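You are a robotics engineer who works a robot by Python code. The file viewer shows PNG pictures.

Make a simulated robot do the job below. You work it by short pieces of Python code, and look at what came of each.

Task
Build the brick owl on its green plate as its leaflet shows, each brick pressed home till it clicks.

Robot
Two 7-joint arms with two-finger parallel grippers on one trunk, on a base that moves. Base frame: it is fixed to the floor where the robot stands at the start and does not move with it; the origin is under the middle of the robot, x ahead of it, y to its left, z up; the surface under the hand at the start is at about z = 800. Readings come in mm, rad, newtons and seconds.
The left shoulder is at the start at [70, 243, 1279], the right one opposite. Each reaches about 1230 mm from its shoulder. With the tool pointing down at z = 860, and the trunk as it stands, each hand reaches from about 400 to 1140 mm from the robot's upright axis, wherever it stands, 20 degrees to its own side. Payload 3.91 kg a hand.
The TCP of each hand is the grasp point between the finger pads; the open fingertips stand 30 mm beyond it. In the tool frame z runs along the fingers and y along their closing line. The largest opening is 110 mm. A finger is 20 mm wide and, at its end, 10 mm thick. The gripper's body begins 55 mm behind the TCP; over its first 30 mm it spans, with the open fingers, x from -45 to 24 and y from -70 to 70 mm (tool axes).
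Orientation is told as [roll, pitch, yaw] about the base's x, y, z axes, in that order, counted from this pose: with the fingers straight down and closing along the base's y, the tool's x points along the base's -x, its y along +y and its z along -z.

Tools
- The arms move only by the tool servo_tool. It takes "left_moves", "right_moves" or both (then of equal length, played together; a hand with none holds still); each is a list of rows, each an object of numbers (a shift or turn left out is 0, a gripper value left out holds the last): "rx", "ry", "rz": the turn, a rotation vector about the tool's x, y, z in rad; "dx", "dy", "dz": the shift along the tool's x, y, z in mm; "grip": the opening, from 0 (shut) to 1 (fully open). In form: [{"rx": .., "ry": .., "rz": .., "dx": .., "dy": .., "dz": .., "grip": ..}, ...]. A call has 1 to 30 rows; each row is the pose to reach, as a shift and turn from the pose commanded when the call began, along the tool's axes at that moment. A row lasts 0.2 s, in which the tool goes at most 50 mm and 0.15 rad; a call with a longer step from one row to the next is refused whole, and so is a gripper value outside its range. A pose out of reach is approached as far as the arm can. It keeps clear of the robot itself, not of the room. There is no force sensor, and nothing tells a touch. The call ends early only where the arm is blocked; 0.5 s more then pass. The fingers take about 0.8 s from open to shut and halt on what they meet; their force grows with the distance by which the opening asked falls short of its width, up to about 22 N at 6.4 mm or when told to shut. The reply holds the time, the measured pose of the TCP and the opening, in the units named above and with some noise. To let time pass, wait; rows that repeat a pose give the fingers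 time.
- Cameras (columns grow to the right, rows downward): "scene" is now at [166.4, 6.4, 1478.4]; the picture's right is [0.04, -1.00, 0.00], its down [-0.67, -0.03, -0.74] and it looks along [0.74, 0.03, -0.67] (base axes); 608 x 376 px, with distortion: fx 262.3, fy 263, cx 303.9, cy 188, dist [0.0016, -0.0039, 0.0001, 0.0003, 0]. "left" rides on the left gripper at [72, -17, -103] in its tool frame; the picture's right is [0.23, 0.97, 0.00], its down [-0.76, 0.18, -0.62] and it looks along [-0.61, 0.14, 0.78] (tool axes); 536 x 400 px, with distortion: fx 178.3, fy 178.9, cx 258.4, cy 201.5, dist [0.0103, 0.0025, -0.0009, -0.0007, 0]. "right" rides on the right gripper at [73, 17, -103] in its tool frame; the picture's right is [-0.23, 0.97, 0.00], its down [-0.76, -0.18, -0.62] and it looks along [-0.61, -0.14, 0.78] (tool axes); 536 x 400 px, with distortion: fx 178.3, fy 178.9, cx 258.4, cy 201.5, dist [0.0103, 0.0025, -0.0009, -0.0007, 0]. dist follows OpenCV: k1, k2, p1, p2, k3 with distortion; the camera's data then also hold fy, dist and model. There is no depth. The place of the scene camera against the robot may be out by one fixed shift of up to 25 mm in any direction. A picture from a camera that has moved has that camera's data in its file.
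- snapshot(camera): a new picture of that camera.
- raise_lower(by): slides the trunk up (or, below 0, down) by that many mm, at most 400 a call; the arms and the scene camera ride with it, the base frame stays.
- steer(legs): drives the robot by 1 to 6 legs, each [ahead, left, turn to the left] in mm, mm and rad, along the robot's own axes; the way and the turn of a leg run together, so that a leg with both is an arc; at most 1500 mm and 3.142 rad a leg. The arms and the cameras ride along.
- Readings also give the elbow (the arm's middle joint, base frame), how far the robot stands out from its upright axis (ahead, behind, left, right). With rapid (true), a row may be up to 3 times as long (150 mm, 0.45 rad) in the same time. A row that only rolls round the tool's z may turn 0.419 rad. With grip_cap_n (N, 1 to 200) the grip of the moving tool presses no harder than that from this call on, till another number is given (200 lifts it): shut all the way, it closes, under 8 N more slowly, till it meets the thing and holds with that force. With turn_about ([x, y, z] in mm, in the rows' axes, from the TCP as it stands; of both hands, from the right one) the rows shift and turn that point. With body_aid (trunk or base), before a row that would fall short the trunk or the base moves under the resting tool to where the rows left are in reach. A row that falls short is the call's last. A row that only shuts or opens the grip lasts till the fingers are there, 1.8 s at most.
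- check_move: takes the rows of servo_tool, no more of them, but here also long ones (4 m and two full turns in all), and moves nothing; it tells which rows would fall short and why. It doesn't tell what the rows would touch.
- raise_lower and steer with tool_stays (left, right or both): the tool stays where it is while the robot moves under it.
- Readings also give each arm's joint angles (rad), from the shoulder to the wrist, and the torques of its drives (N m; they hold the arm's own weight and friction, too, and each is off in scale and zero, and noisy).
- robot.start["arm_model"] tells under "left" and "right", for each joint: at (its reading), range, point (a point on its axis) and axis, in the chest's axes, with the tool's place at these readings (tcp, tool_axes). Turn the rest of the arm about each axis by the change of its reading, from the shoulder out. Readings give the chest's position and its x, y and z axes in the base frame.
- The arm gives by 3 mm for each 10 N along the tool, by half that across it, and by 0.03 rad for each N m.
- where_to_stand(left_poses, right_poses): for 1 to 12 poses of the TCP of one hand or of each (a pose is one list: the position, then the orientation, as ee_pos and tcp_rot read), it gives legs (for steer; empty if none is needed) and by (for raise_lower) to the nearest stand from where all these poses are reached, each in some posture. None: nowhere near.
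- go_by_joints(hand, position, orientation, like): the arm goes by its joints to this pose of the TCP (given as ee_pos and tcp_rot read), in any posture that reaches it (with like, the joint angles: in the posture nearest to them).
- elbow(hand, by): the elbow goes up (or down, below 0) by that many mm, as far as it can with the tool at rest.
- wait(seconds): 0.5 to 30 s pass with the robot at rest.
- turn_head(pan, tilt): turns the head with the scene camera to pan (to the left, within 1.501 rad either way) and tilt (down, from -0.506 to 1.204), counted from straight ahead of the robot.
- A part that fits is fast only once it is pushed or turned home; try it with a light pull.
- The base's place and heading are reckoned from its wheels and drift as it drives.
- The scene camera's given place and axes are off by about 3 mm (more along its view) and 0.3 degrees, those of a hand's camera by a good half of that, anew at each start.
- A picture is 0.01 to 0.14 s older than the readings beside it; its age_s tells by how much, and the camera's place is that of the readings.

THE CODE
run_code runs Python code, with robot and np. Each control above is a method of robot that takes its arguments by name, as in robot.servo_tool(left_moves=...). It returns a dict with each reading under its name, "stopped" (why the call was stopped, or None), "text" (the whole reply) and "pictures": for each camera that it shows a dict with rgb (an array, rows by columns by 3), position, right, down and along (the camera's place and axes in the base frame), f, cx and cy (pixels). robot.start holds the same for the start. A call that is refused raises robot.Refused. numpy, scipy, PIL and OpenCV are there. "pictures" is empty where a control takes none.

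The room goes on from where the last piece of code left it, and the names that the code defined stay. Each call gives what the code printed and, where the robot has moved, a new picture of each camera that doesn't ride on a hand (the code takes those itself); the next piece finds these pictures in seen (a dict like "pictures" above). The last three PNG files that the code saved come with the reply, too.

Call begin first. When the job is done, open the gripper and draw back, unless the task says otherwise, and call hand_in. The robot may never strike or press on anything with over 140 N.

Request:
begin()

```text
The code runs in /workdir/runs/start0.
time: 0.0
left_ee_pos: [644.0, 365.3, 1060.5]
left_tcp_rot: [-0.001, 0.0, -0.001]
left_grip_width: 110.2
left_joint angles: [0.97, 1.129, -0.902, 2.117, 1.41, -1.787, 0.887]
left_joint torques: [32.19, 16.15, 15.45, 2.12, -0.19, -0.28, -0.26]
left_elbow: [295.0, 716.8, 1153.7]
right_ee_pos: [837.3, -196.1, 1051.5]
right_tcp_rot: [0.0, 0.001, 0.002]
right_grip_width: 109.9
right_joint angles: [1.19, 0.663, -1.08, 1.658, -1.861, 1.829, -2.26]
right_joint torques: [51.23, 8.64, 15.38, 3.36, -0.06, -0.14, 0.42]
right_elbow: [493.5, -550.5, 1129.1]
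trunk travel left (down, up): [-724.0, 216.0]
robot x, y, heading: [-0.1, 1.3, -0.002]
stands out: [900.0, 270.0, 816.0, 646.0]
chest position: [11.7, 2.7, 1278.1]
chest axes: [[1.0, 0.0, -0.0093], [0.0, 1.0, -0.0014], [0.0093, 0.0014, 1.0]]
head pan, tilt: [0.042, 0.724]
at 0 s; pictures: scene
```

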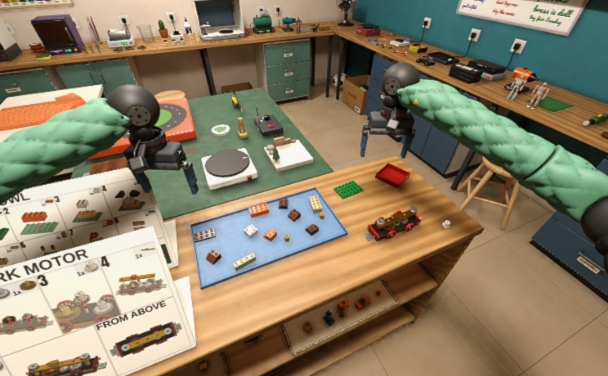

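```python
from PIL import Image
import json
print(robot.start.keys())
for k,v in robot.start.items():
    if k not in('pictures','text'): print(k,v)
def save(p,name,scale=2,crop=None):
    im=Image.fromarray(p['rgb'])
    if crop: im=im.crop(crop)
    im=im.resize((int(im.width*scale),int(im.height*scale)),Image.LANCZOS)
    im.save(name)
for c in ['scene','left','right']:
    r=robot.snapshot(camera=c)
    p=r['pictures'][c]
    print({k:v for k,v in p.items() if k!='rgb'})
    save(p,c+'.png',2.5)
```

```text
dict_keys(['stopped', 'text', 'time', 'left_ee_pos', 'left_tcp_rot', 'left_grip_width', 'left_joint angles', 'left_joint torques', 'left_elbow', 'right_ee_pos', 'right_tcp_rot', 'right_grip_width', 'right_joint angles', 'right_joint torques', 'right_elbow', 'trunk travel left (down, up)', 'robot x, y, heading', 'stands out', 'chest position', 'chest axes', 'head pan, tilt', 'pictures', 'arm_model'])
stopped None
time 0.0
left_ee_pos [644.0, 365.3, 1060.5]
left_tcp_rot [-0.001, 0.0, -0.001]
left_grip_width 110.2
left_joint angles [0.97, 1.129, -0.902, 2.117, 1.41, -1.787, 0.887]
left_joint torques [32.19, 16.15, 15.45, 2.12, -0.19, -0.28, -0.26]
left_elbow [295.0, 716.8, 1153.7]
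right_ee_pos [837.3, -196.1, 1051.5]
right_tcp_rot [0.0, 0.001, 0.002]
right_grip_width 109.9
right_joint angles [1.19, 0.663, -1.08, 1.658, -1.861, 1.829, -2.26]
right_joint torques [51.23, 8.64, 15.38, 3.36, -0.06, -0.14, 0.42]
right_elbow [493.5, -550.5, 1129.1]
trunk travel left (down, up) [-724.0, 216.0]
robot x, y, heading [-0.1, 1.3, -0.002]
stands out [900.0, 270.0, 816.0, 646.0]
chest position [11.7, 2.7, 1278.1]
chest axes [[1.0, 0.0, -0.0093], [0.0, 1.0, -0.0014], [0.0093, 0.0014, 1.0]]
head pan, tilt [0.042, 0.724]
arm_model {'left': {'at': [0.97058, 1.12975, -0.90268, 2.11726, 1.4111, -1.78757, 0.88575], 'range': [[-1.15192, 2.96706], [-0.40143, 2.56563], [-2.56563, 2.56563], [0.03491, 2.51327], [-2.86234, 2.86234], [-2.00713, 2.00713], [-3.00197, 3.00197]], 'point': [[58.1, 154.0, 1.5], [58.1, 240.7, 1.6], [115.6, 387.4, -36.7], [284.5, 717.5, -121.9], [411.9, 618.9, -91.3], [620.4, 362.0, -15.2], [621.4, 362.2, -70.2]], 'axis': [[0.0, -1.0, -0.0014], [0.5571, -0.0012, 0.8304], [-0.3544, -0.9047, 0.2365], [0.0278, -0.263, -0.9644], [-0.6144, 0.7565, -0.2241], [-0.7741, -0.6329, -0.0147], [-0.0172, -0.0021, 0.9998]], 'slides': [False, False, False, False, False, False, False], 'tcp': [623.7, 362.4, -205.2], 'tool_axes': [[-0.9999, -0.0004, -0.0172], [-0.0004, 1.0, 0.0021], [0.0172, 0.0021, -0.9998]]}, 'right': {'at': [1.19084, 0.6634, -1.08018, 1.65859, -1.86139, 1.82928, -2.2595], 'range': [[-1.15192, 2.96706], [-0.40143, 2.56563], [-2.56563, 2.56563], [0.03491, 2.51327], [-2.86234, 2.86234], [-2.00713, 2.00713], [-3.00197, 3.00197]], 'point': [[58.1, -157.7, 1.1], [58.1, -244.3, 0.9], [177.3, -344.2, -45.5], [480.4, -551.3, -144.9], [607.2, -452.7, -111.9], [814.2, -199.5, -21.1], [815.2, -199.4, -76.1]], 'axis': [[0.0, -1.0, -0.0014], [-0.3623, 0.0013, -0.9321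], [0.7344, -0.6154, -0.2863], [0.0491, -0.3725, 0.9267], [0.6099, 0.7459, 0.2675], [-0.7719, 0.6357, -0.0127], [0.0177, 0.0015, -0.9998]], 'slides': [False, False, False, False, False, False, False], 'tcp': [817.6, -199.2, -211.1], 'tool_axes': [[-0.9998, 0.0001, -0.0177], [0.0001, 1.0, 0.0015], [0.0177, 0.0015, -0.9998]]}}
{'position': array([ 166.4,    6.4, 1478.4]), 'right': array([ 0.0411, -0.9992,  0.001 ]), 'down': array([-0.6687, -0.0283, -0.743 ]), 'along': array([ 0.7424,  0.0298, -0.6693]), 'f': 262.3, 'cx': 303.9, 'cy': 188.0, 'fy': 263.0, 'dist': array([ 0.0016, -0.0039,  0.0001,  0.0003,  0.    ]), 'model': 'radial', 'age_s': 0.03}
{'position': array([ 570.4,  349.3, 1163.2]), 'right': array([-2.266e-01,  9.740e-01, -2.000e-04]), 'down': array([0.7626, 0.1775, 0.622 ]), 'along': array([ 0.6059,  0.1407, -0.783 ]), 'f': 178.3, 'cx': 258.4, 'cy': 201.5, 'fy': 178.9, 'dist': array([ 0.0103,  0.0025, -0.0009, -0.0007,  0.    ]), 'model': 'radial', 'age_s': 0.033}
{'position': array([ 766.6, -178.3, 1155. ]), 'right': array([2.285e-01, 9.735e-01, 1.000e-04]), 'down': array([ 0.7613, -0.1787,  0.6234]), 'along': array([ 0.6069, -0.1423, -0.7819]), 'f': 178.3, 'cx': 258.4, 'cy': 201.5, 'fy': 178.9, 'dist': array([ 0.0103,  0.0025, -0.0009, -0.0007,  0.    ]), 'model': 'radial', 'age_s': 0.04}
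at 0 s; pictures: scene.png, left.png, right.png
```

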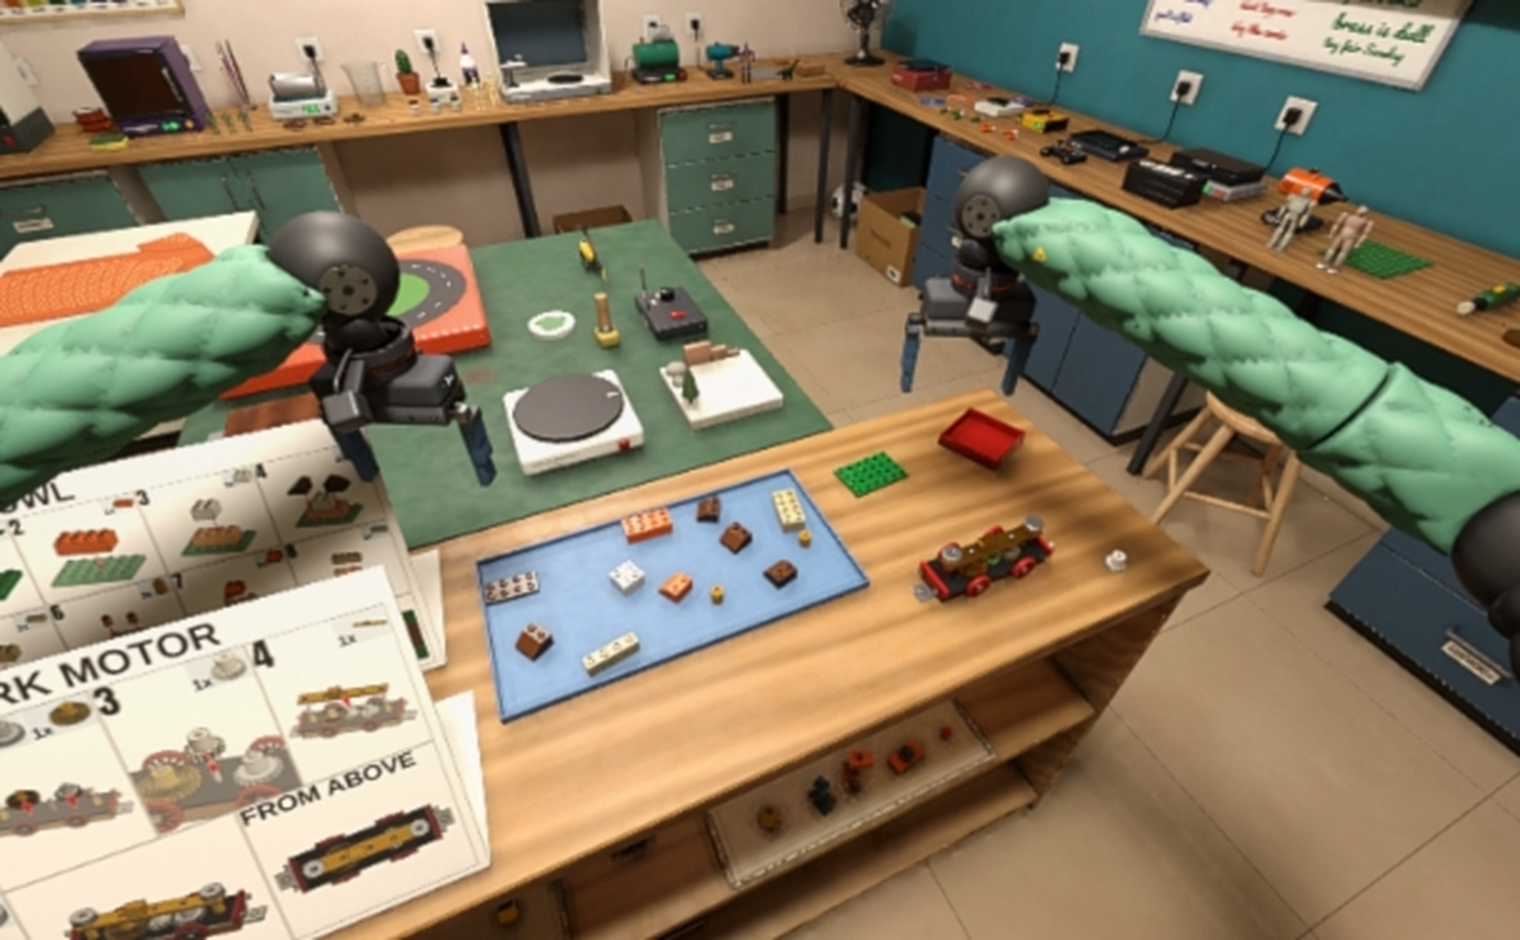

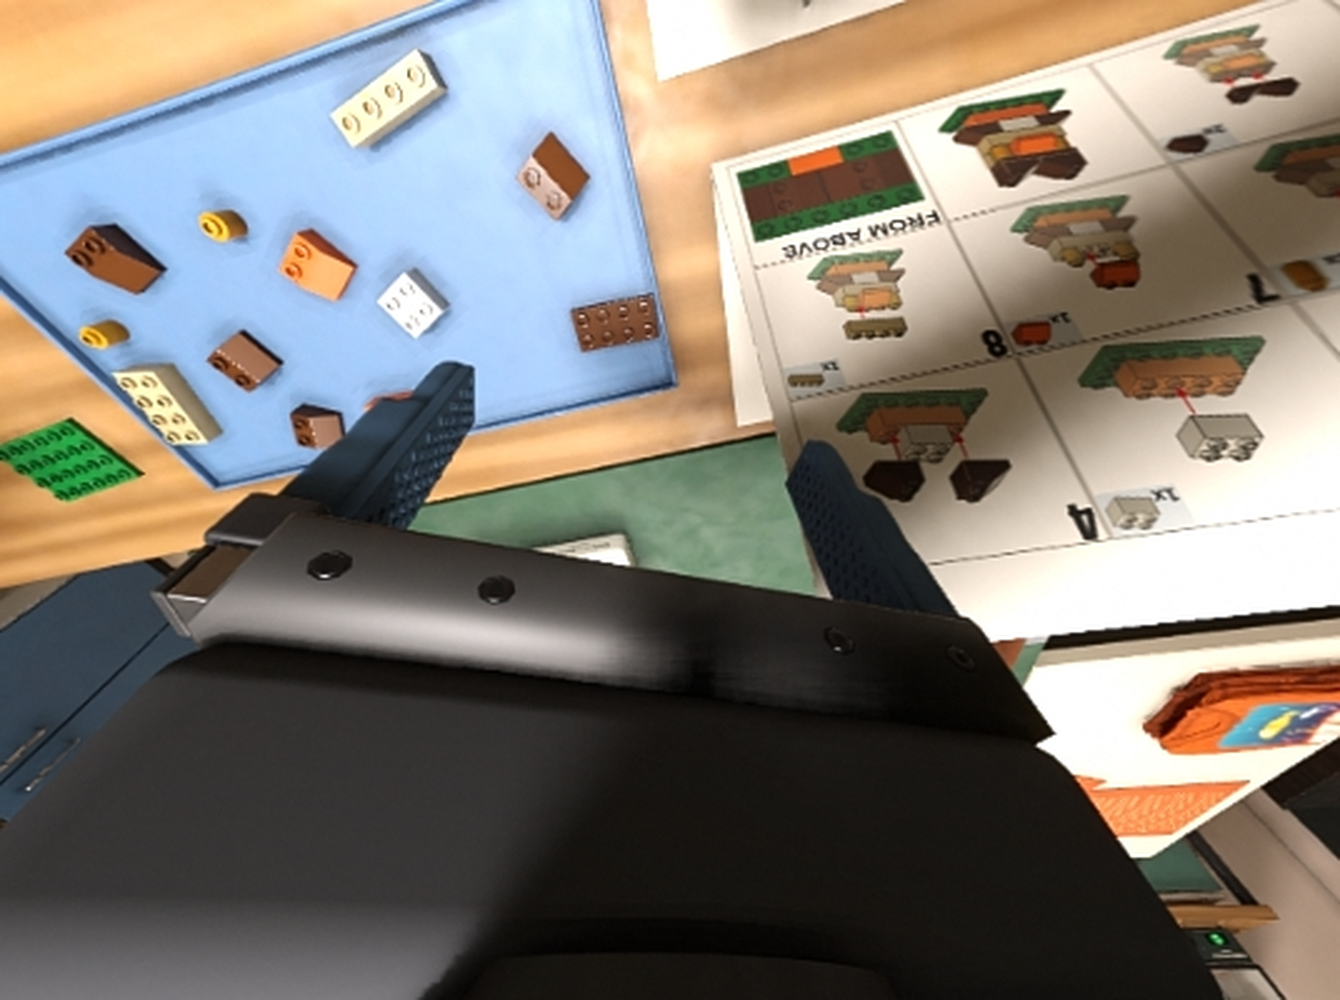

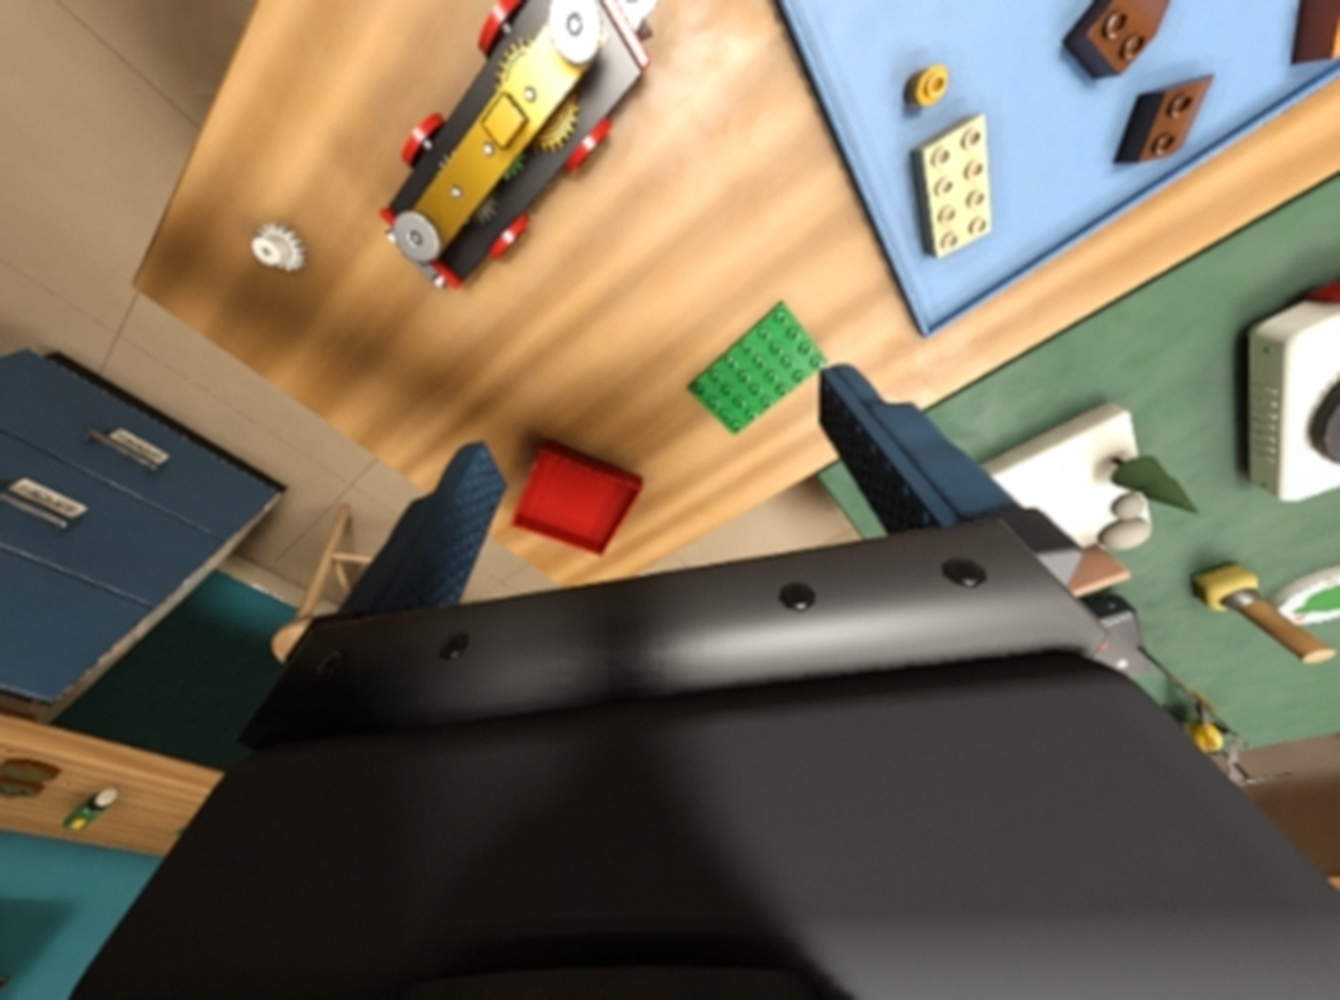

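```python
import cv2
from scipy.spatial.transform import Rotation as Rot
R0=np.diag([-1.,1.,-1.])
def Rof(rpy): return Rot.from_euler('xyz',rpy).as_matrix()@R0
def Kof(p): return np.array([[p['f'],0,p['cx']],[0,p.get('fy',p['f']),p['cy']],[0,0,1.]])
def Rc(p): return np.array([p['right'],p['down'],p['along']],float)
def proj(p,P):
    P=np.atleast_2d(np.array(P,float)); X=(P-p['position'])@Rc(p).T
    x=X[:,0]/X[:,2]; y=X[:,1]/X[:,2]
    k1,k2,p1,p2,k3=p['dist']; r2=x*x+y*y
    s=1+k1*r2+k2*r2**2+k3*r2**3
    xd=x*s+2*p1*x*y+p2*(r2+2*x*x); yd=y*s+p1*(r2+2*y*y)+2*p2*x*y
    uv=np.stack([p['f']*xd+p['cx'],p['fy']*yd+p['cy']],1)
    uv[X[:,2]<=1]=-1e4
    return uv
def ray(p,u,v):
    x=cv2.undistortPoints(np.array([[[u,v]]],float),Kof(p),np.array(p['dist'],float))[0,0]
    d=Rc(p).T@np.array([x[0],x[1],1.]); return d/np.linalg.norm(d)
def hit(p,u,v,z):
    d=ray(p,u,v); o=np.array(p['position']); return o+d*(z-o[2])/d[2]
def tri(obs):
    A=np.zeros((3,3));b=np.zeros(3)
    for p,u,v in obs:
        d=ray(p,u,v);M=np.eye(3)-np.outer(d,d);A+=M;b+=M@p['position']
    X=np.linalg.solve(A,b)
    return X,[np.round(proj(p,X)[0]-[u,v],2) for p,u,v in obs]
def warp(p,O,ex,ey,w,h,res):
    # O: world point at image centre; ex: image right; ey: image down
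    j,i=np.meshgrid(np.arange(int(w/res)),np.arange(int(h/res)))
    P=np.array(O,float)+((j*res-w/2)[...,None])*np.array(ex)+((i*res-h/2)[...,None])*np.array(ey)
    uv=proj(p,P.reshape(-1,3)).reshape(*j.shape,2).astype(np.float32)
    return cv2.remap(p['rgb'],uv[...,0],uv[...,1],cv2.INTER_CUBIC)
def top(p,cx,cy,z,w,h,res,grid=50):
    im=warp(p,[cx,cy,z],[0,-1,0],[-1,0,0],w,h,res).copy()
    if grid:
        for y in np.arange(np.ceil((cy-w/2)/grid)*grid,cy+w/2,grid):
            j=int(round((cy+w/2-y)/res)); cv2.line(im,(j,0),(j,12),(255,0,255),1); cv2.putText(im,str(int(y)),(j-12,24),0,0.4,(255,0,255),1)
            for x in np.arange(np.ceil((cx-h/2)/grid)*grid,cx+h/2,grid):
                i=int(round((cx+h/2-x)/res)); cv2.drawMarker(im,(j,i),(255,0,255),0,5)
        for x in np.arange(np.ceil((cx-h/2)/grid)*grid,cx+h/2,grid):
            i=int(round((cx+h/2-x)/res)); cv2.putText(im,str(int(x)),(2,i+4),0,0.4,(255,0,255),1)
    return im
def snap(c): 
    r=robot.snapshot(camera=c); p=r['pictures'][c]; p['r']={k:v for k,v in r.items() if k not in('pictures','text')}; return p
S=snap('scene');L=snap('left');Rr=snap('right')
Image.fromarray(top(S,700,150,800,1300,900,1.0,100)).save('a.png')
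Image.fromarray(top(L,700,150,800,1300,900,1.0,100)).save('b.png')
Image.fromarray(top(Rr,700,150,800,1300,900,1.0,100)).save('c.png')
print(L['r'])
```

```text
{'stopped': None, 'taken': ''}
at 0 s; pictures: a.png, b.png, c.png
```

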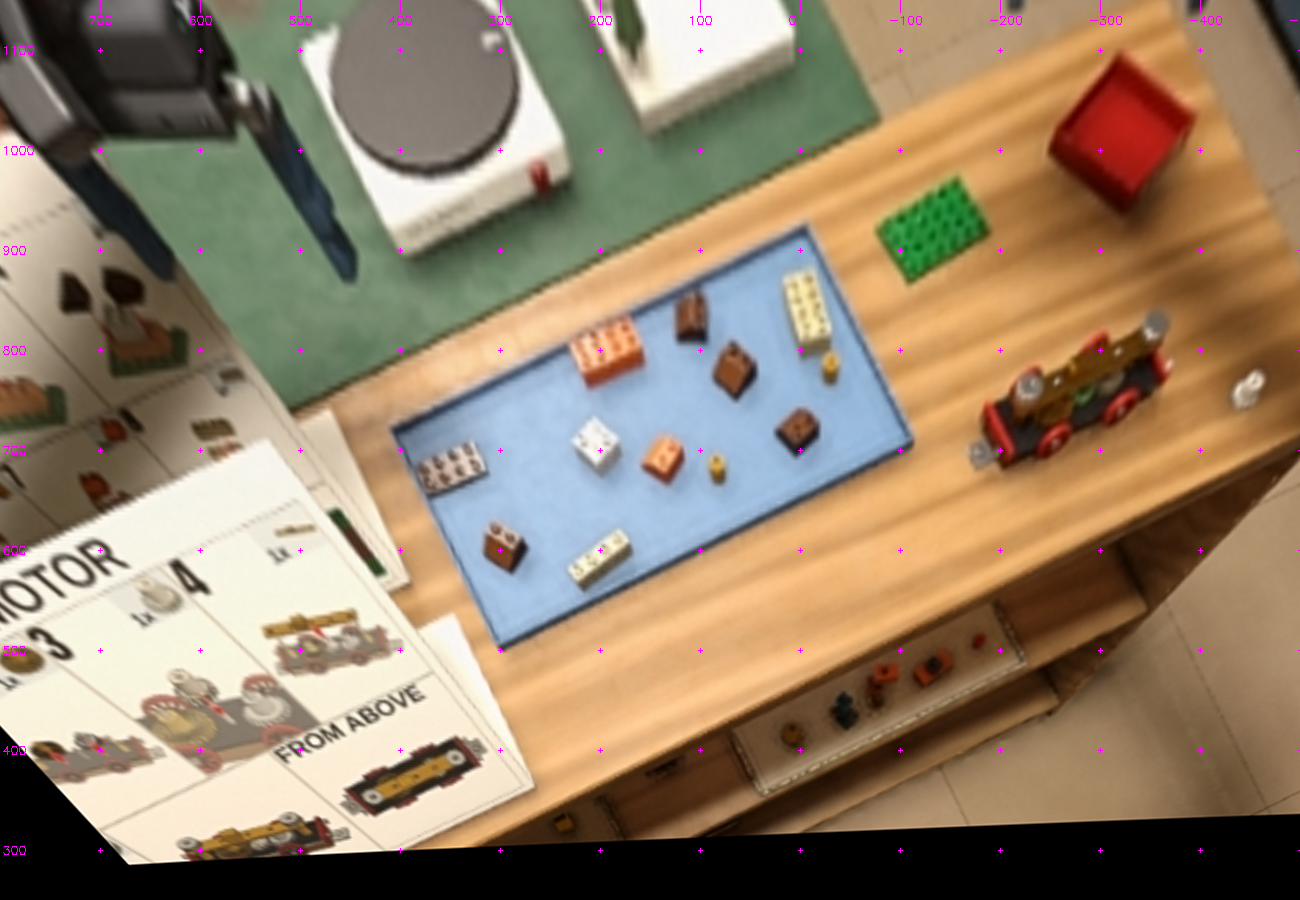

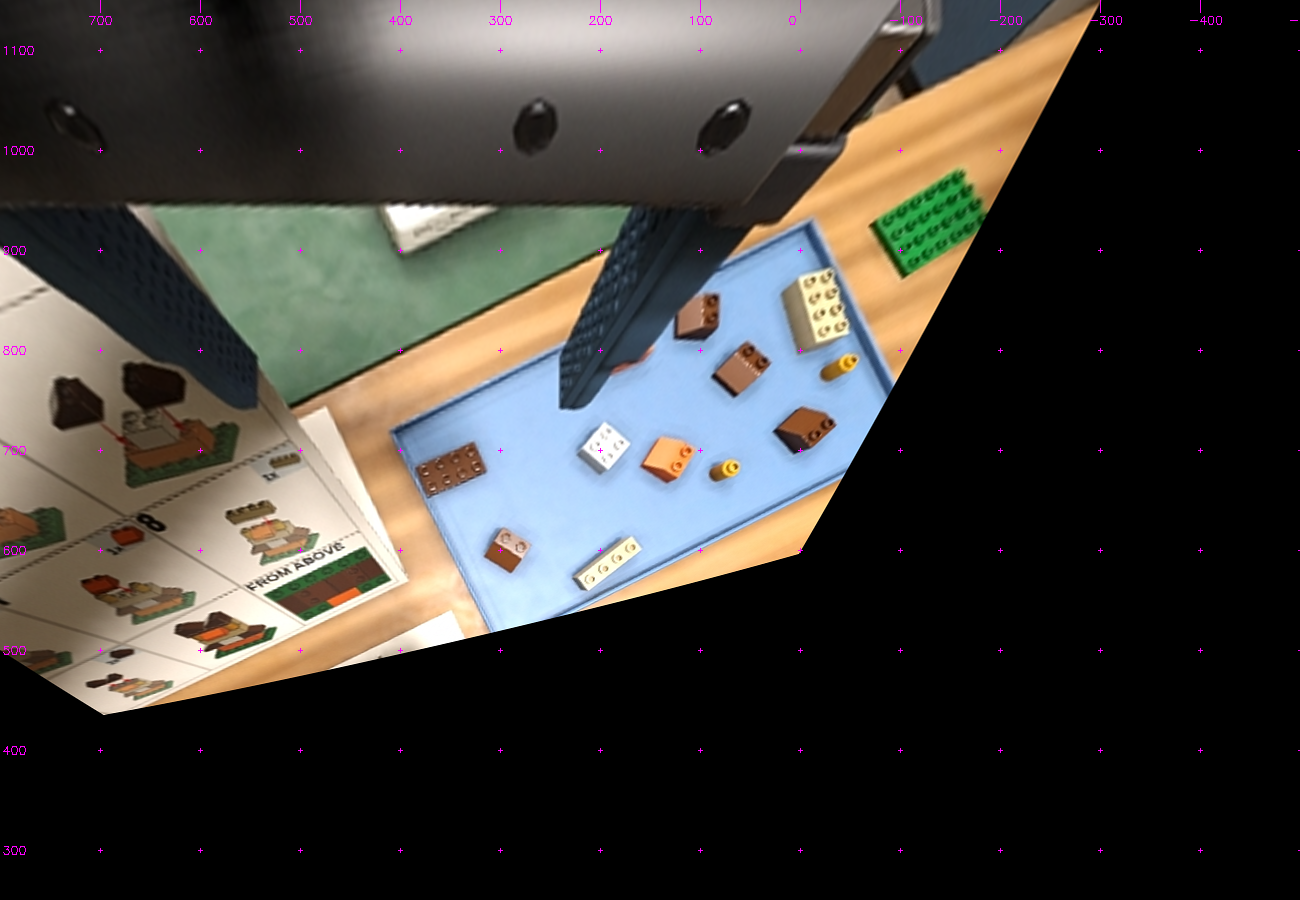

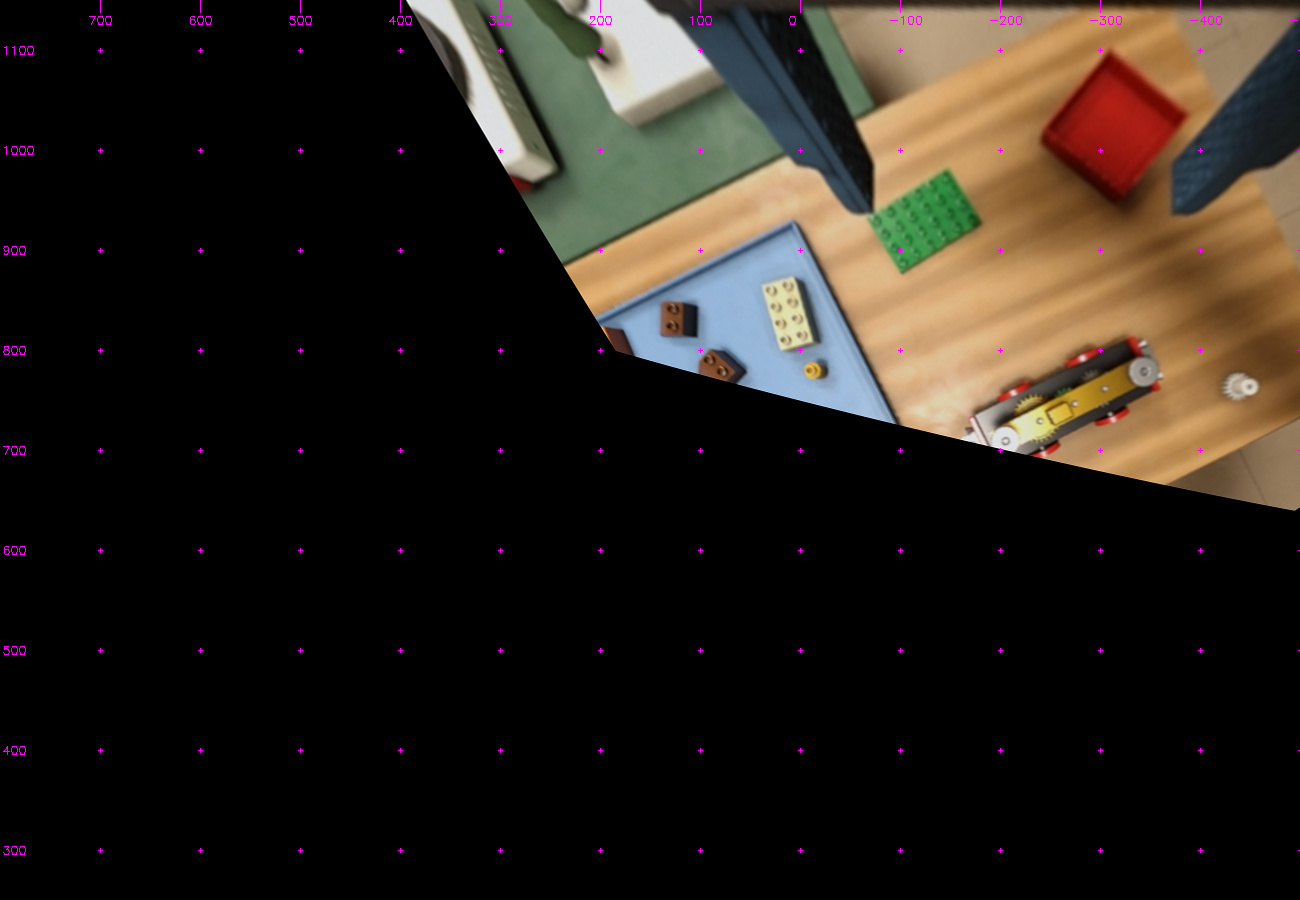

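```python
r=robot.turn_head(pan=0.8,tilt=0.7)
print(r['text'])
S2=snap('scene'); save(S2,'a.png',2.5)
```

```text
time: 1.5
left_ee_pos: [644.3, 365.3, 1060.8]
left_tcp_rot: [-0.003, 0.0, -0.001]
left_grip_width: 110.2
left_joint angles: [0.97, 1.129, -0.902, 2.115, 1.412, -1.789, 0.885]
left_joint torques: [32.75, 17.74, 15.31, 3.05, -0.19, -0.19, -0.07]
left_elbow: [296.1, 719.4, 1154.2]
right_ee_pos: [837.6, -196.2, 1051.0]
right_tcp_rot: [0.0, 0.001, 0.002]
right_grip_width: 109.9
right_joint angles: [1.19, 0.663, -1.08, 1.658, -1.862, 1.829, -2.26]
right_joint torques: [51.01, 8.76, 15.06, 3.13, 0.0, -0.11, 0.41]
right_elbow: [493.2, -547.3, 1129.6]
trunk travel left (down, up): [-724.0, 216.0]
robot x, y, heading: [-0.1, 1.3, -0.002]
stands out: [901.0, 270.0, 816.0, 646.0]
chest position: [11.7, 2.8, 1278.1]
chest axes: [[1.0, 0.0, -0.0093], [0.0, 1.0, -0.0014], [0.0093, 0.0014, 1.0]]
head pan, tilt: [0.798, 0.702]
at 2 s; pictures: scene, a.png
```

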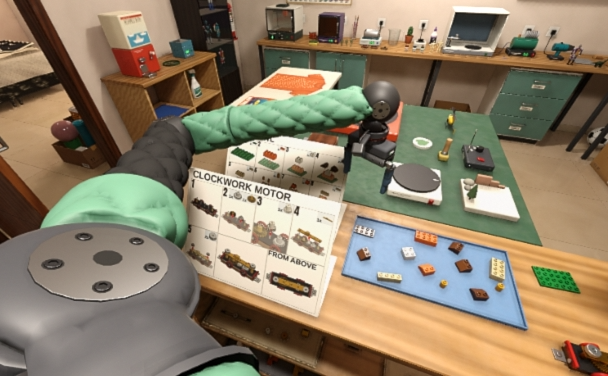

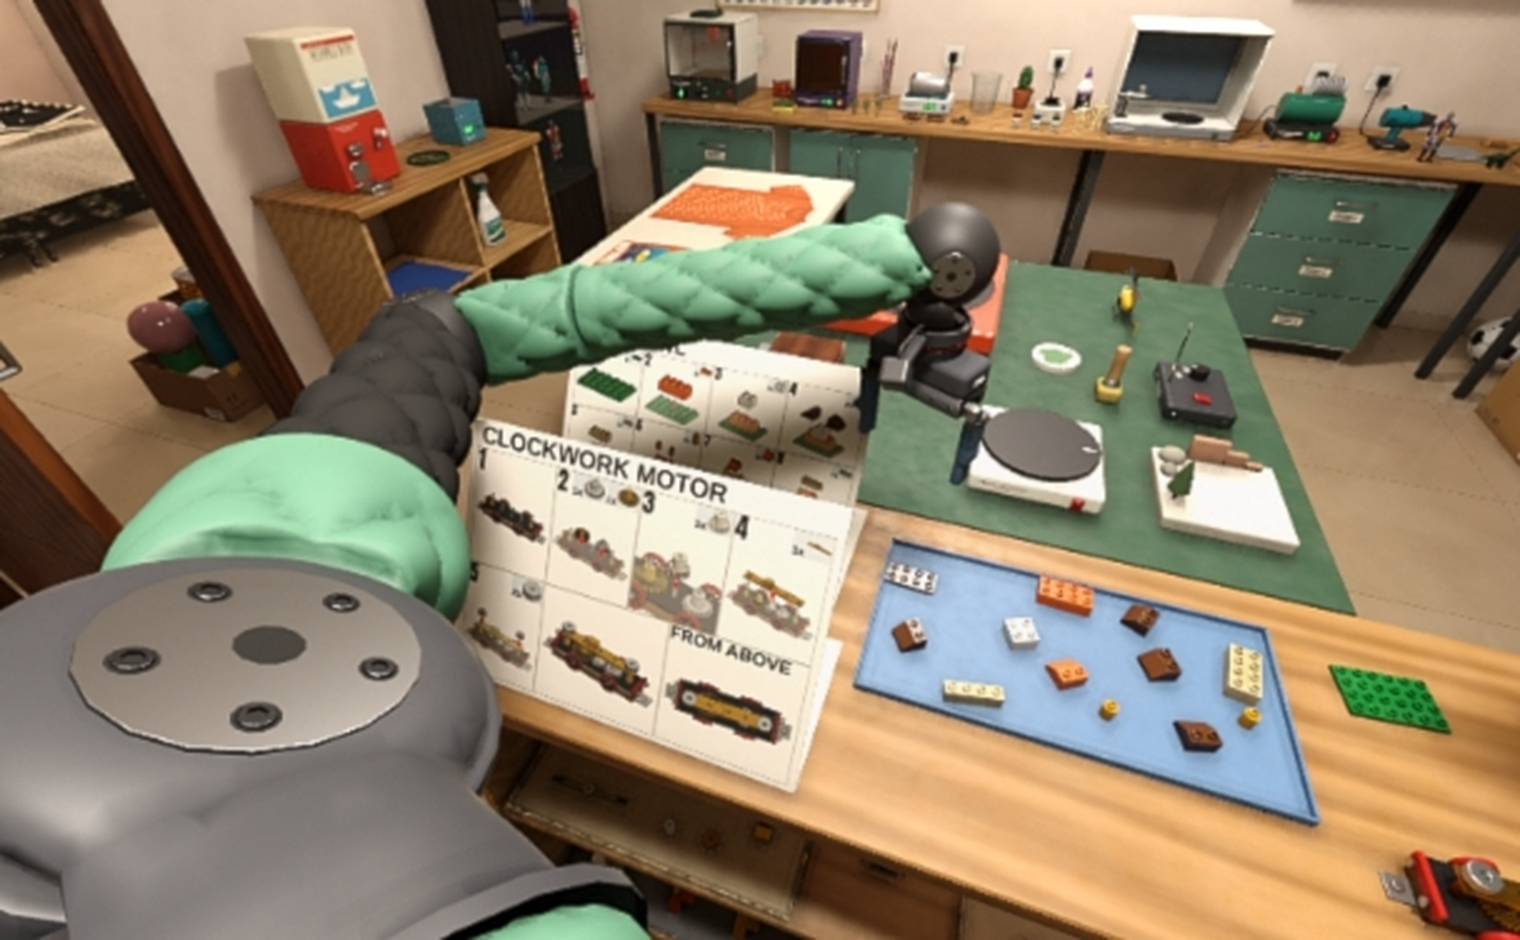

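```python
def px(u,v,s=2.5): return ((u+0.5)/s-0.5,(v+0.5)/s-0.5)
for n,a,b in [('4',(1082,522),(260,473)),('8',(995,343),(291,552)),('BR',(712,165),(445,665)),('white3',(1220,437),(205,511)),('trayFL',(677,384),(477,562)),('trayFR',(217,489),(790,471))]:
    print(n,tri([(L,*px(*a)),(S,*px(*b))]))
print('front leaflet BR',hit(S,*px(489,865),800),hit(S2,*px(794,792),800))
for z in (950,1000,1020,1050):
    print(z,'front TR',hit(S,*px(383,566),z),'TL',hit(S2,*px(476,418),z),'owl TR',hit(S2,*px(860,367),z))
print(hit(S2,*px(510,690),800))
```

```text
4 (array([ 643.556974  ,  540.79274693, 1027.64287567]), [array([-1.66, -1.58]), array([-0.56, -0.61])])
8 (array([603.90702713, 523.34930834, 950.28161804]), [array([-1.72, -0.32]), array([-0.75, -0.2 ])])
BR (array([570.25010179, 393.06436549, 794.20143396]), [array([-0.14,  0.07]), array([-0.07,  0.03])])
white3 (array([ 606.91195082,  585.5915564 , 1007.29213421]), [array([-1.8 , -1.25]), array([-0.56, -0.52])])
trayFL (array([718.5699276 , 408.72014321, 801.17175777]), [array([-0.71,  0.48]), array([-0.46,  0.33])])
trayFR (array([929.04865092,  -9.36910838, 796.47998583]), [array([ 0.55, -1.23]), array([ 0.11, -0.84])])
front leaflet BR [363.64262892 266.0188088  800.        ] [363.01015375 265.90814244 800.        ]
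950 front TR [589.01716861 414.95002141 950.        ] TL [365.03306007 876.91422332 950.        ] owl TR [842.57708046 588.56644231 950.        ]
1000 front TR [ 549.02689906  376.29085966 1000.        ] TL [ 343.49641161  801.52667402 1000.        ] owl TR [ 776.05700883  540.34051519 1000.        ]
1020 front TR [ 533.03079124  360.82719496 1020.        ] TL [ 334.88175223  771.3716543  1020.        ] owl TR [ 749.44898017  521.05014434 1020.        ]
1050 front TR [ 509.03662951  337.6316979  1050.        ] TL [ 321.95976315  726.13912473 1050.        ] owl TR [ 709.53693719  492.11458807 1050.        ]
[212.63369158 573.45250705 800.        ]
at 2 s; pictures: none, as the robot has not moved
```

```python
TH=np.radians(26.6); F=np.array([np.cos(TH),np.sin(TH),0]); Lf=np.array([-np.sin(TH),np.cos(TH),0]); Z=np.array([0,0,1.])
def T(f,l,z): return F*f+Lf*l+Z*z
st={}
def upd(r):
    for k,v in r.items():
        if k not in('pictures','text'): st[k]=v
    return r
upd(r)
def pose(h): return np.array(st[h+'_ee_pos']),Rof(st[h+'_tcp_rot'])
def Rtool(yaw,pitch=0,roll=0):
    # yaw about base z (deg); pitch>0 tilts the fingers forward (away from camera side)
    return Rot.from_euler('z',yaw,degrees=True).as_matrix()@Rot.from_euler('y',-pitch,degrees=True).as_matrix()@Rot.from_euler('x',roll,degrees=True).as_matrix()@R0
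def rpy(R): return Rot.from_matrix(R@R0.T).as_euler('xyz')
def mkrows(p0,R0_,way,step=35,astep=0.12,grip=None):
    rows=[];pa,Ra=p0,R0_
    for p1,R1 in way:
        p1=np.array(p1,float); rv=Rot.from_matrix(Ra.T@R1).as_rotvec()
        n=max(1,int(np.ceil(max(np.linalg.norm(p1-pa)/step,np.linalg.norm(rv)/astep))))
        for i in range(1,n+1):
            p=pa+(p1-pa)*i/n; R=Ra@Rot.from_rotvec(rv*i/n).as_matrix()
            rows.append((p,R))
        pa,Ra=p1,R1
    return rows
def rel(p0,R0_,p,R,grip=None):
    d=R0_.T@(p-p0); w=Rot.from_matrix(R0_.T@R).as_rotvec()
    o=dict(dx=float(d[0]),dy=float(d[1]),dz=float(d[2]),rx=float(w[0]),ry=float(w[1]),rz=float(w[2]))
    if grip is not None:o['grip']=float(grip)
    return o
cmd={}
def sync(h): cmd[h]=pose(h)
def show(h):
    print(h,'pos',st[h+'_ee_pos'],'rot',np.round(np.degrees(st[h+'_tcp_rot']),2),'grip',st[h+'_grip_width'],'elbow',st[h+'_elbow'],'q',st[h+'_joint angles'],'| cmd-meas',np.round(cmd[h][0]-pose(h)[0],1),np.round(np.degrees(Rot.from_matrix(cmd[h][1]@pose(h)[1].T).as_rotvec()),2))
def go(h,way,step=35,astep=0.12,grip=None,quiet=False,**kw):
    poses=mkrows(*cmd[h],way,step,astep)
    while poses:
        ch,poses=poses[:30],poses[30:]
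        r=upd(robot.servo_tool(**{h+'_moves':[rel(*cmd[h],p,R,grip) for p,R in ch]},**kw))
        cmd[h]=ch[-1]
        if r['stopped']:
            print('STOPPED',r['stopped']); print(r['text']); show(h); sync(h); return False
    if not quiet: show(h)
    return True
def chk(h,way):
    r=robot.check_move(**{h+'_moves':[rel(*cmd[h],np.array(p,float),R) for p,R in way]}); print(r['text']); return r
r=upd(robot.raise_lower(by=100)); print(r['text'])
sync('left');sync('right')
CAM={'left':np.array([72,-17,-103.]),'right':np.array([73,17,-103.])}
def tcp_for_cam(h,c,R): return np.array(c)-R@CAM[h]
R=Rtool(26.6,22)
tgt=tcp_for_cam('left',T(635,230,1150),R); print(tgt, tgt@F,tgt@Lf)
chk('left',[(tgt+Z*80,R),(tgt,R)])
```

```text
time: 3.3
left_ee_pos: [643.5, 365.2, 1159.4]
left_tcp_rot: [-0.003, 0.002, -0.001]
left_grip_width: 110.2
left_joint angles: [0.967, 1.129, -0.901, 2.117, 1.412, -1.787, 0.887]
left_joint torques: [32.93, 18.04, 15.43, 2.84, -0.28, -0.2, -0.27]
left_elbow: [293.2, 721.1, 1252.9]
right_ee_pos: [837.2, -196.3, 1151.0]
right_tcp_rot: [0.0, 0.003, 0.002]
right_grip_width: 109.9
right_joint angles: [1.189, 0.663, -1.08, 1.66, -1.862, 1.831, -2.258]
right_joint torques: [51.14, 8.79, 15.36, 3.74, 0.03, -0.08, 0.53]
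right_elbow: [490.2, -549.9, 1227.9]
trunk travel left (down, up): [-824.0, 116.0]
robot x, y, heading: [-0.1, 1.3, -0.002]
stands out: [900.0, 270.0, 816.0, 646.0]
chest position: [13.5, 1.9, 1378.4]
chest axes: [[1.0, 0.0, -0.0093], [0.0, 1.0, -0.0014], [0.0093, 0.0014, 1.0]]
head pan, tilt: [0.798, 0.702]
[ 551.38318796  552.35082824 1081.47173771] 740.3417166506475 247.00000000000003
every row is in reach
at 3 s; pictures: scene
```

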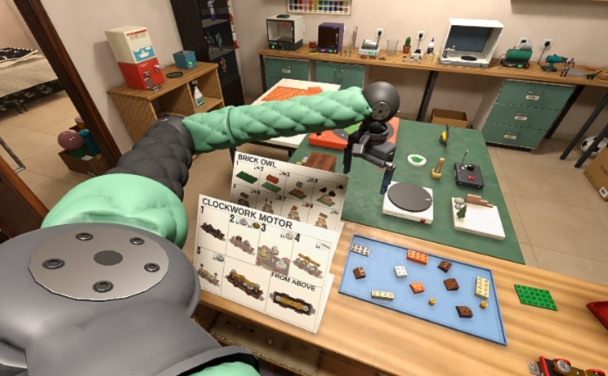

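```python
go('left',[(tgt+Z*80,R),(tgt+Z*20,R)])
L1=snap('left')
O_=T(685.6,96,795); up=(F*132+Z*233); up/=np.linalg.norm(up)
def leaf(p,l=310,s=160,w=480,h=360,res=0.35): return warp(p,O_+Lf*(l-96)+up*s,-Lf,-up,w,h,res)
Image.fromarray(leaf(L1)).save('a.png'); save(L1,'b.png',2)
```

```text
left pos [551.3, 551.1, 1104.2] rot [  0.11 -22.06  26.53] grip 110.2 elbow [73.2, 785.0, 1411.1] q [0.686, 1.667, -0.946, 2.288, 1.072, -1.178, 1.246] | cmd-meas [ 0.1  1.3 -2.7] [-0.12  0.01  0.03]
at 6 s; pictures: scene, a.png, b.png
```

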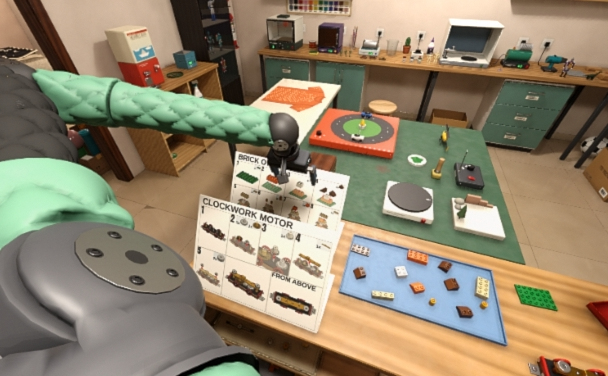

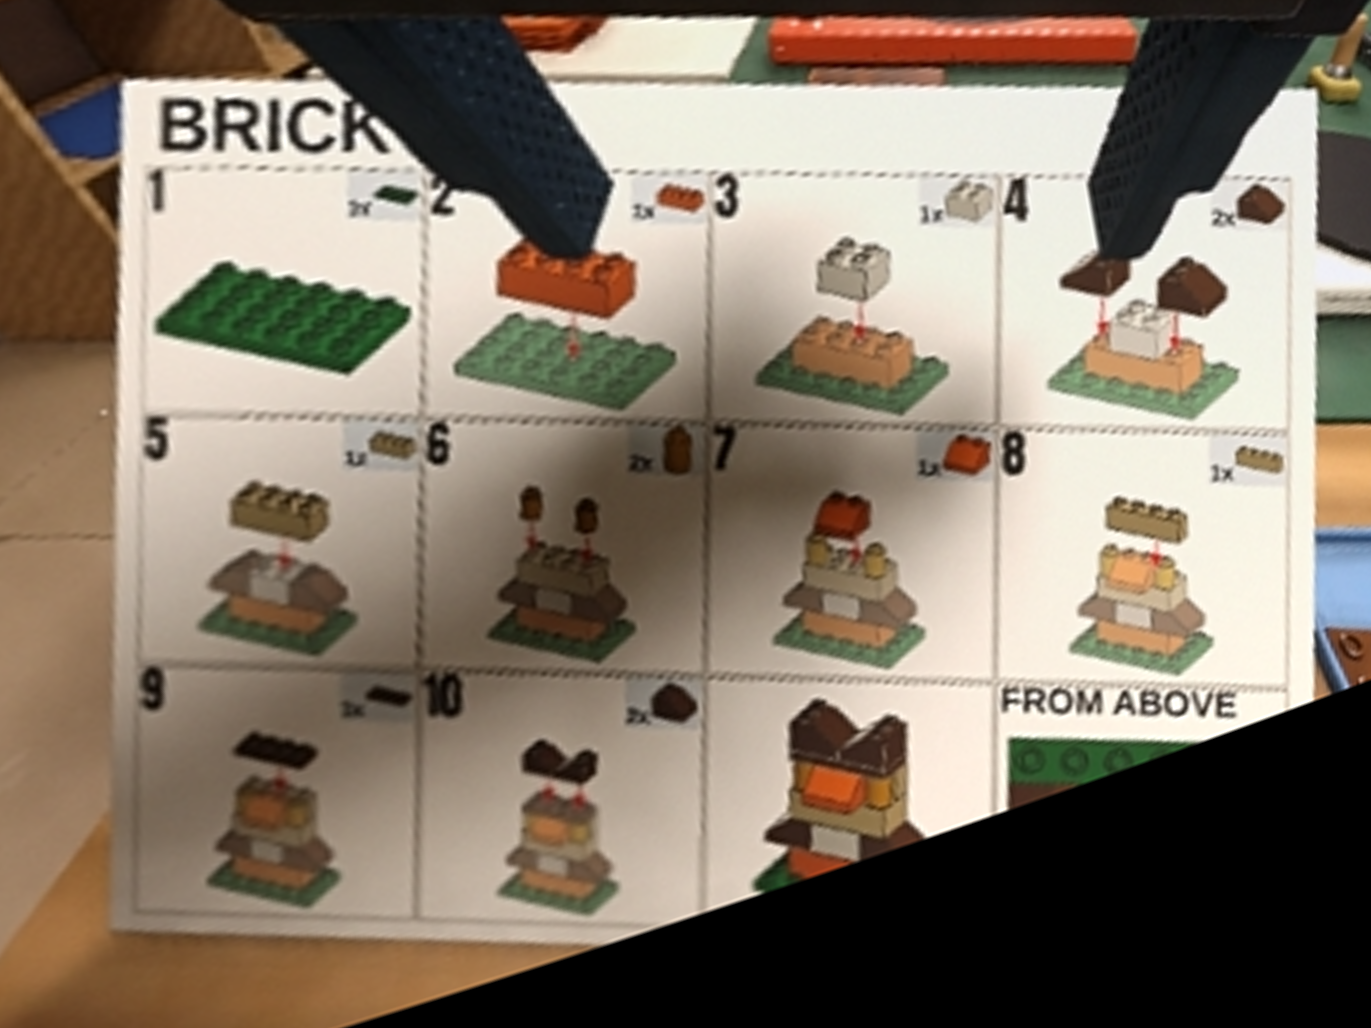

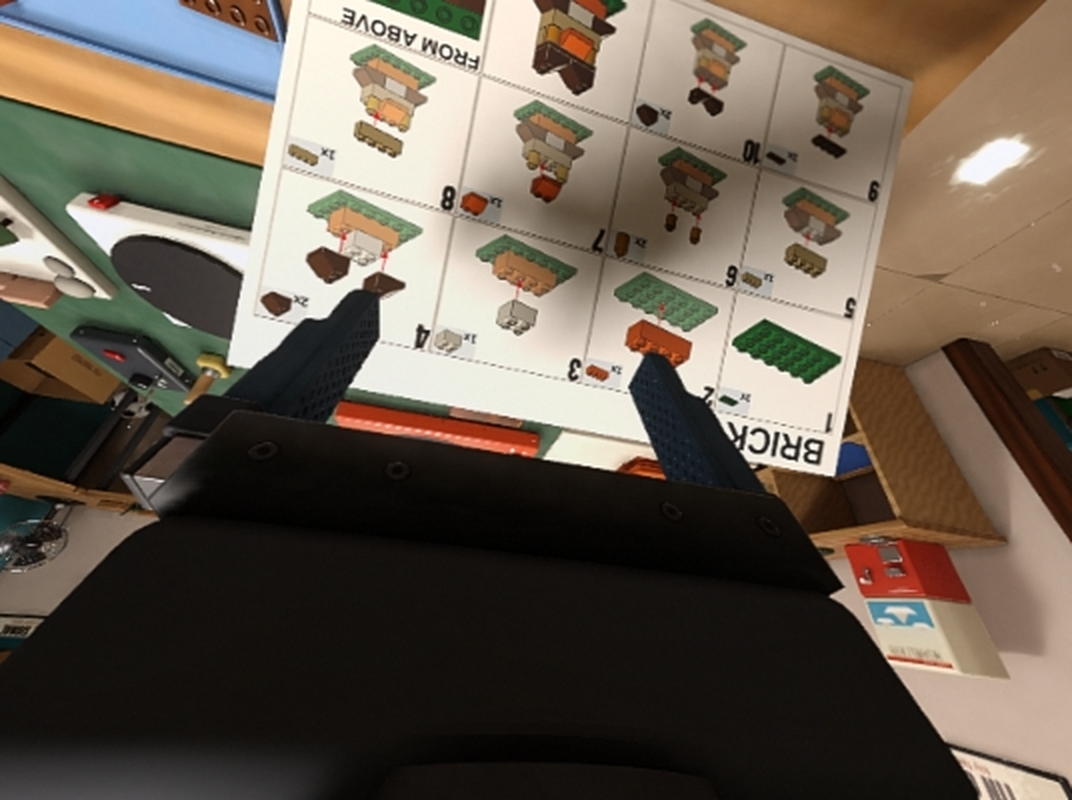

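```python
for n,a,b in [('4',(1082,522),(422,335)),('8',(995,343),(447,197)),('7',(1262,288),(598,240))]:
    X,e=tri([(L,*px(*a)),(L1,*px(*b,2))]); print(n,X@F,X@Lf,X[2],e)
R=Rtool(26.6,10)
views=[]
def avgsnap(c,n=4):
    ps=[snap(c) for i in range(n)]
    p=dict(ps[-1]); p['rgb']=np.mean([q['rgb'] for q in ps],0).round().astype(np.uint8)
    for k in('position','right','down','along'): p[k]=np.mean([q[k] for q in ps],0)
    return p
t=tcp_for_cam('left',T(648,200,1115),R); print(t@F,t[2])
go('left',[(t,R)])
robot.wait(seconds=0.5)
L2=avgsnap('left')
def gam(im,g=0.7): return (255*(im/255.)**g).astype(np.uint8)
Image.fromarray(gam(leaf(L2,220,130,280,260,0.22))).save('a.png')
```

```text
4 817.1898193543757 194.89187624103008 1030.2997988910174 [array([-0.01, -0.02]), array([0.02, 0.01])]
8 772.1765306539316 195.4261919875559 956.6312469155287 [array([0.05, 0.16]), array([ 0.02, -0.18])]
7 774.2341381190267 295.5706521796268 957.272132584751 [array([0.07, 0.14]), array([ 0.04, -0.14])]
736.7919205165728 1026.0674702317615
left pos [561.8, 523.1, 1029.2] rot [  0.06 -10.31  26.53] grip 110.2 elbow [120.3, 780.4, 1344.5] q [0.642, 1.52, -0.96, 2.187, 1.169, -1.262, 1.19] | cmd-meas [-0.2  0.8 -3.1] [-0.19  0.25  0.06]
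at 8 s; pictures: scene, a.png
```

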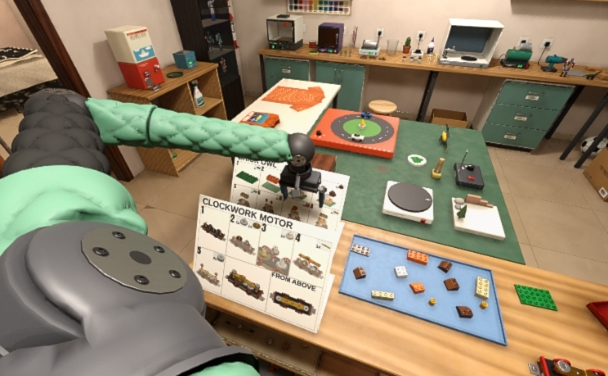

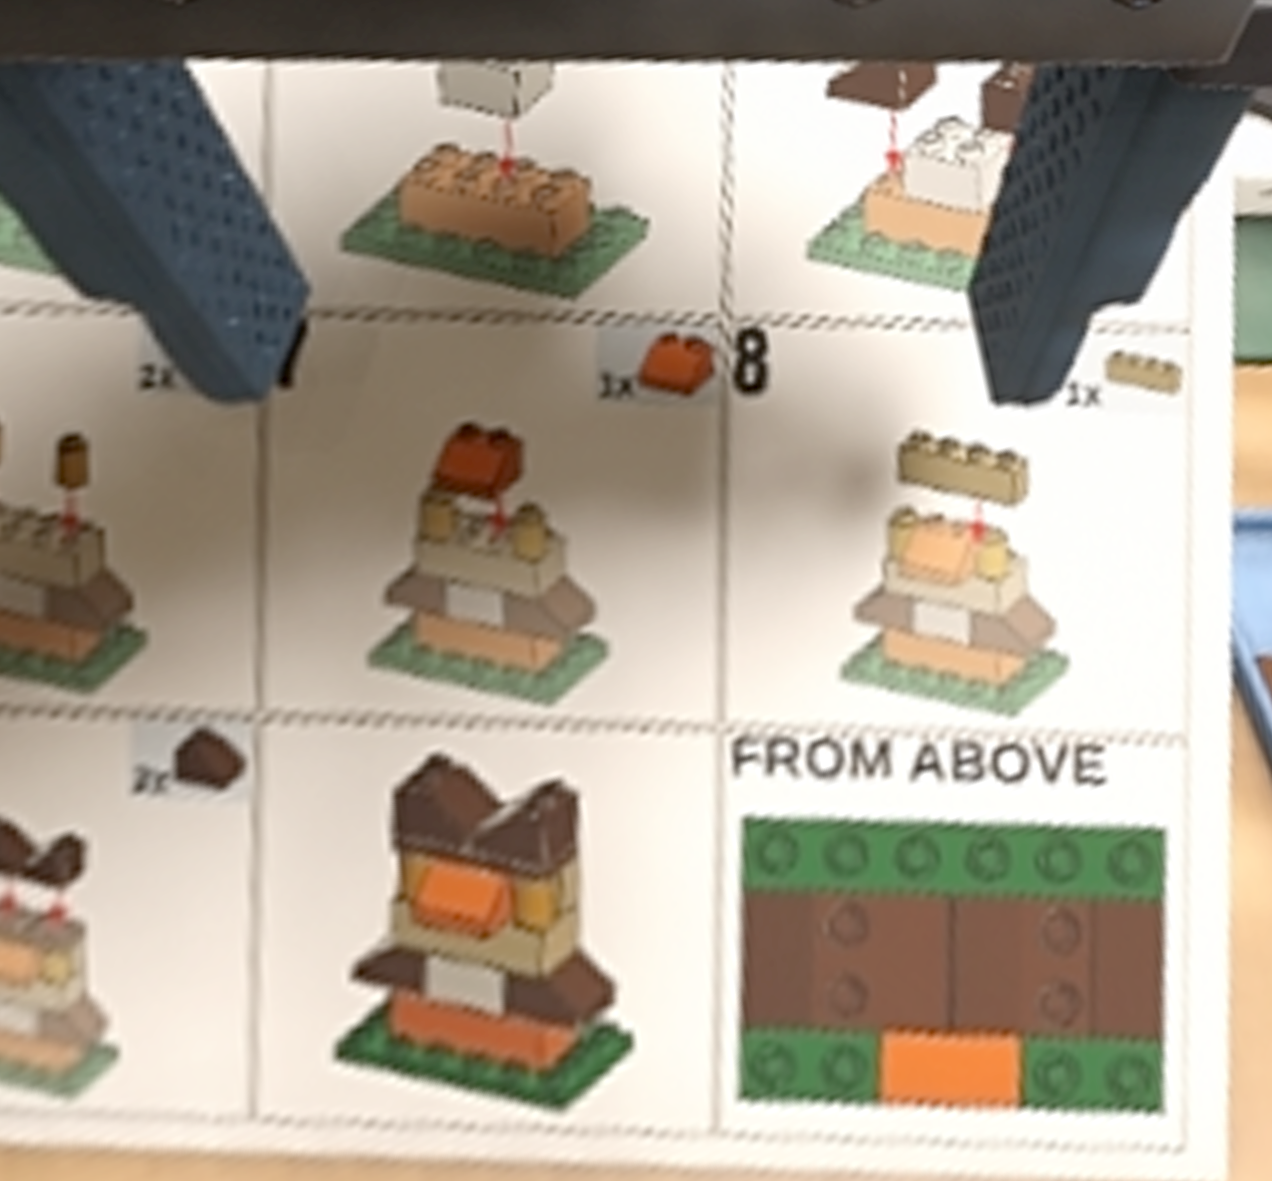

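```python
t=tcp_for_cam('left',T(645,365,1118),R)
go('left',[(t,R)])
robot.wait(seconds=0.5)
L3=avgsnap('left')
Image.fromarray(gam(leaf(L3,380,130,280,260,0.22),0.6)).save('a.png')
```

```text
left pos [483.9, 668.2, 1032.5] rot [  0.   -10.26  26.53] grip 110.2 elbow [25.0, 776.1, 1467.2] q [0.648, 1.81, -1.133, 2.117, 1.323, -0.951, 0.927] | cmd-meas [ 1.2  1.9 -3.4] [-0.11  0.23  0.07]
at 10 s; pictures: scene, a.png
```

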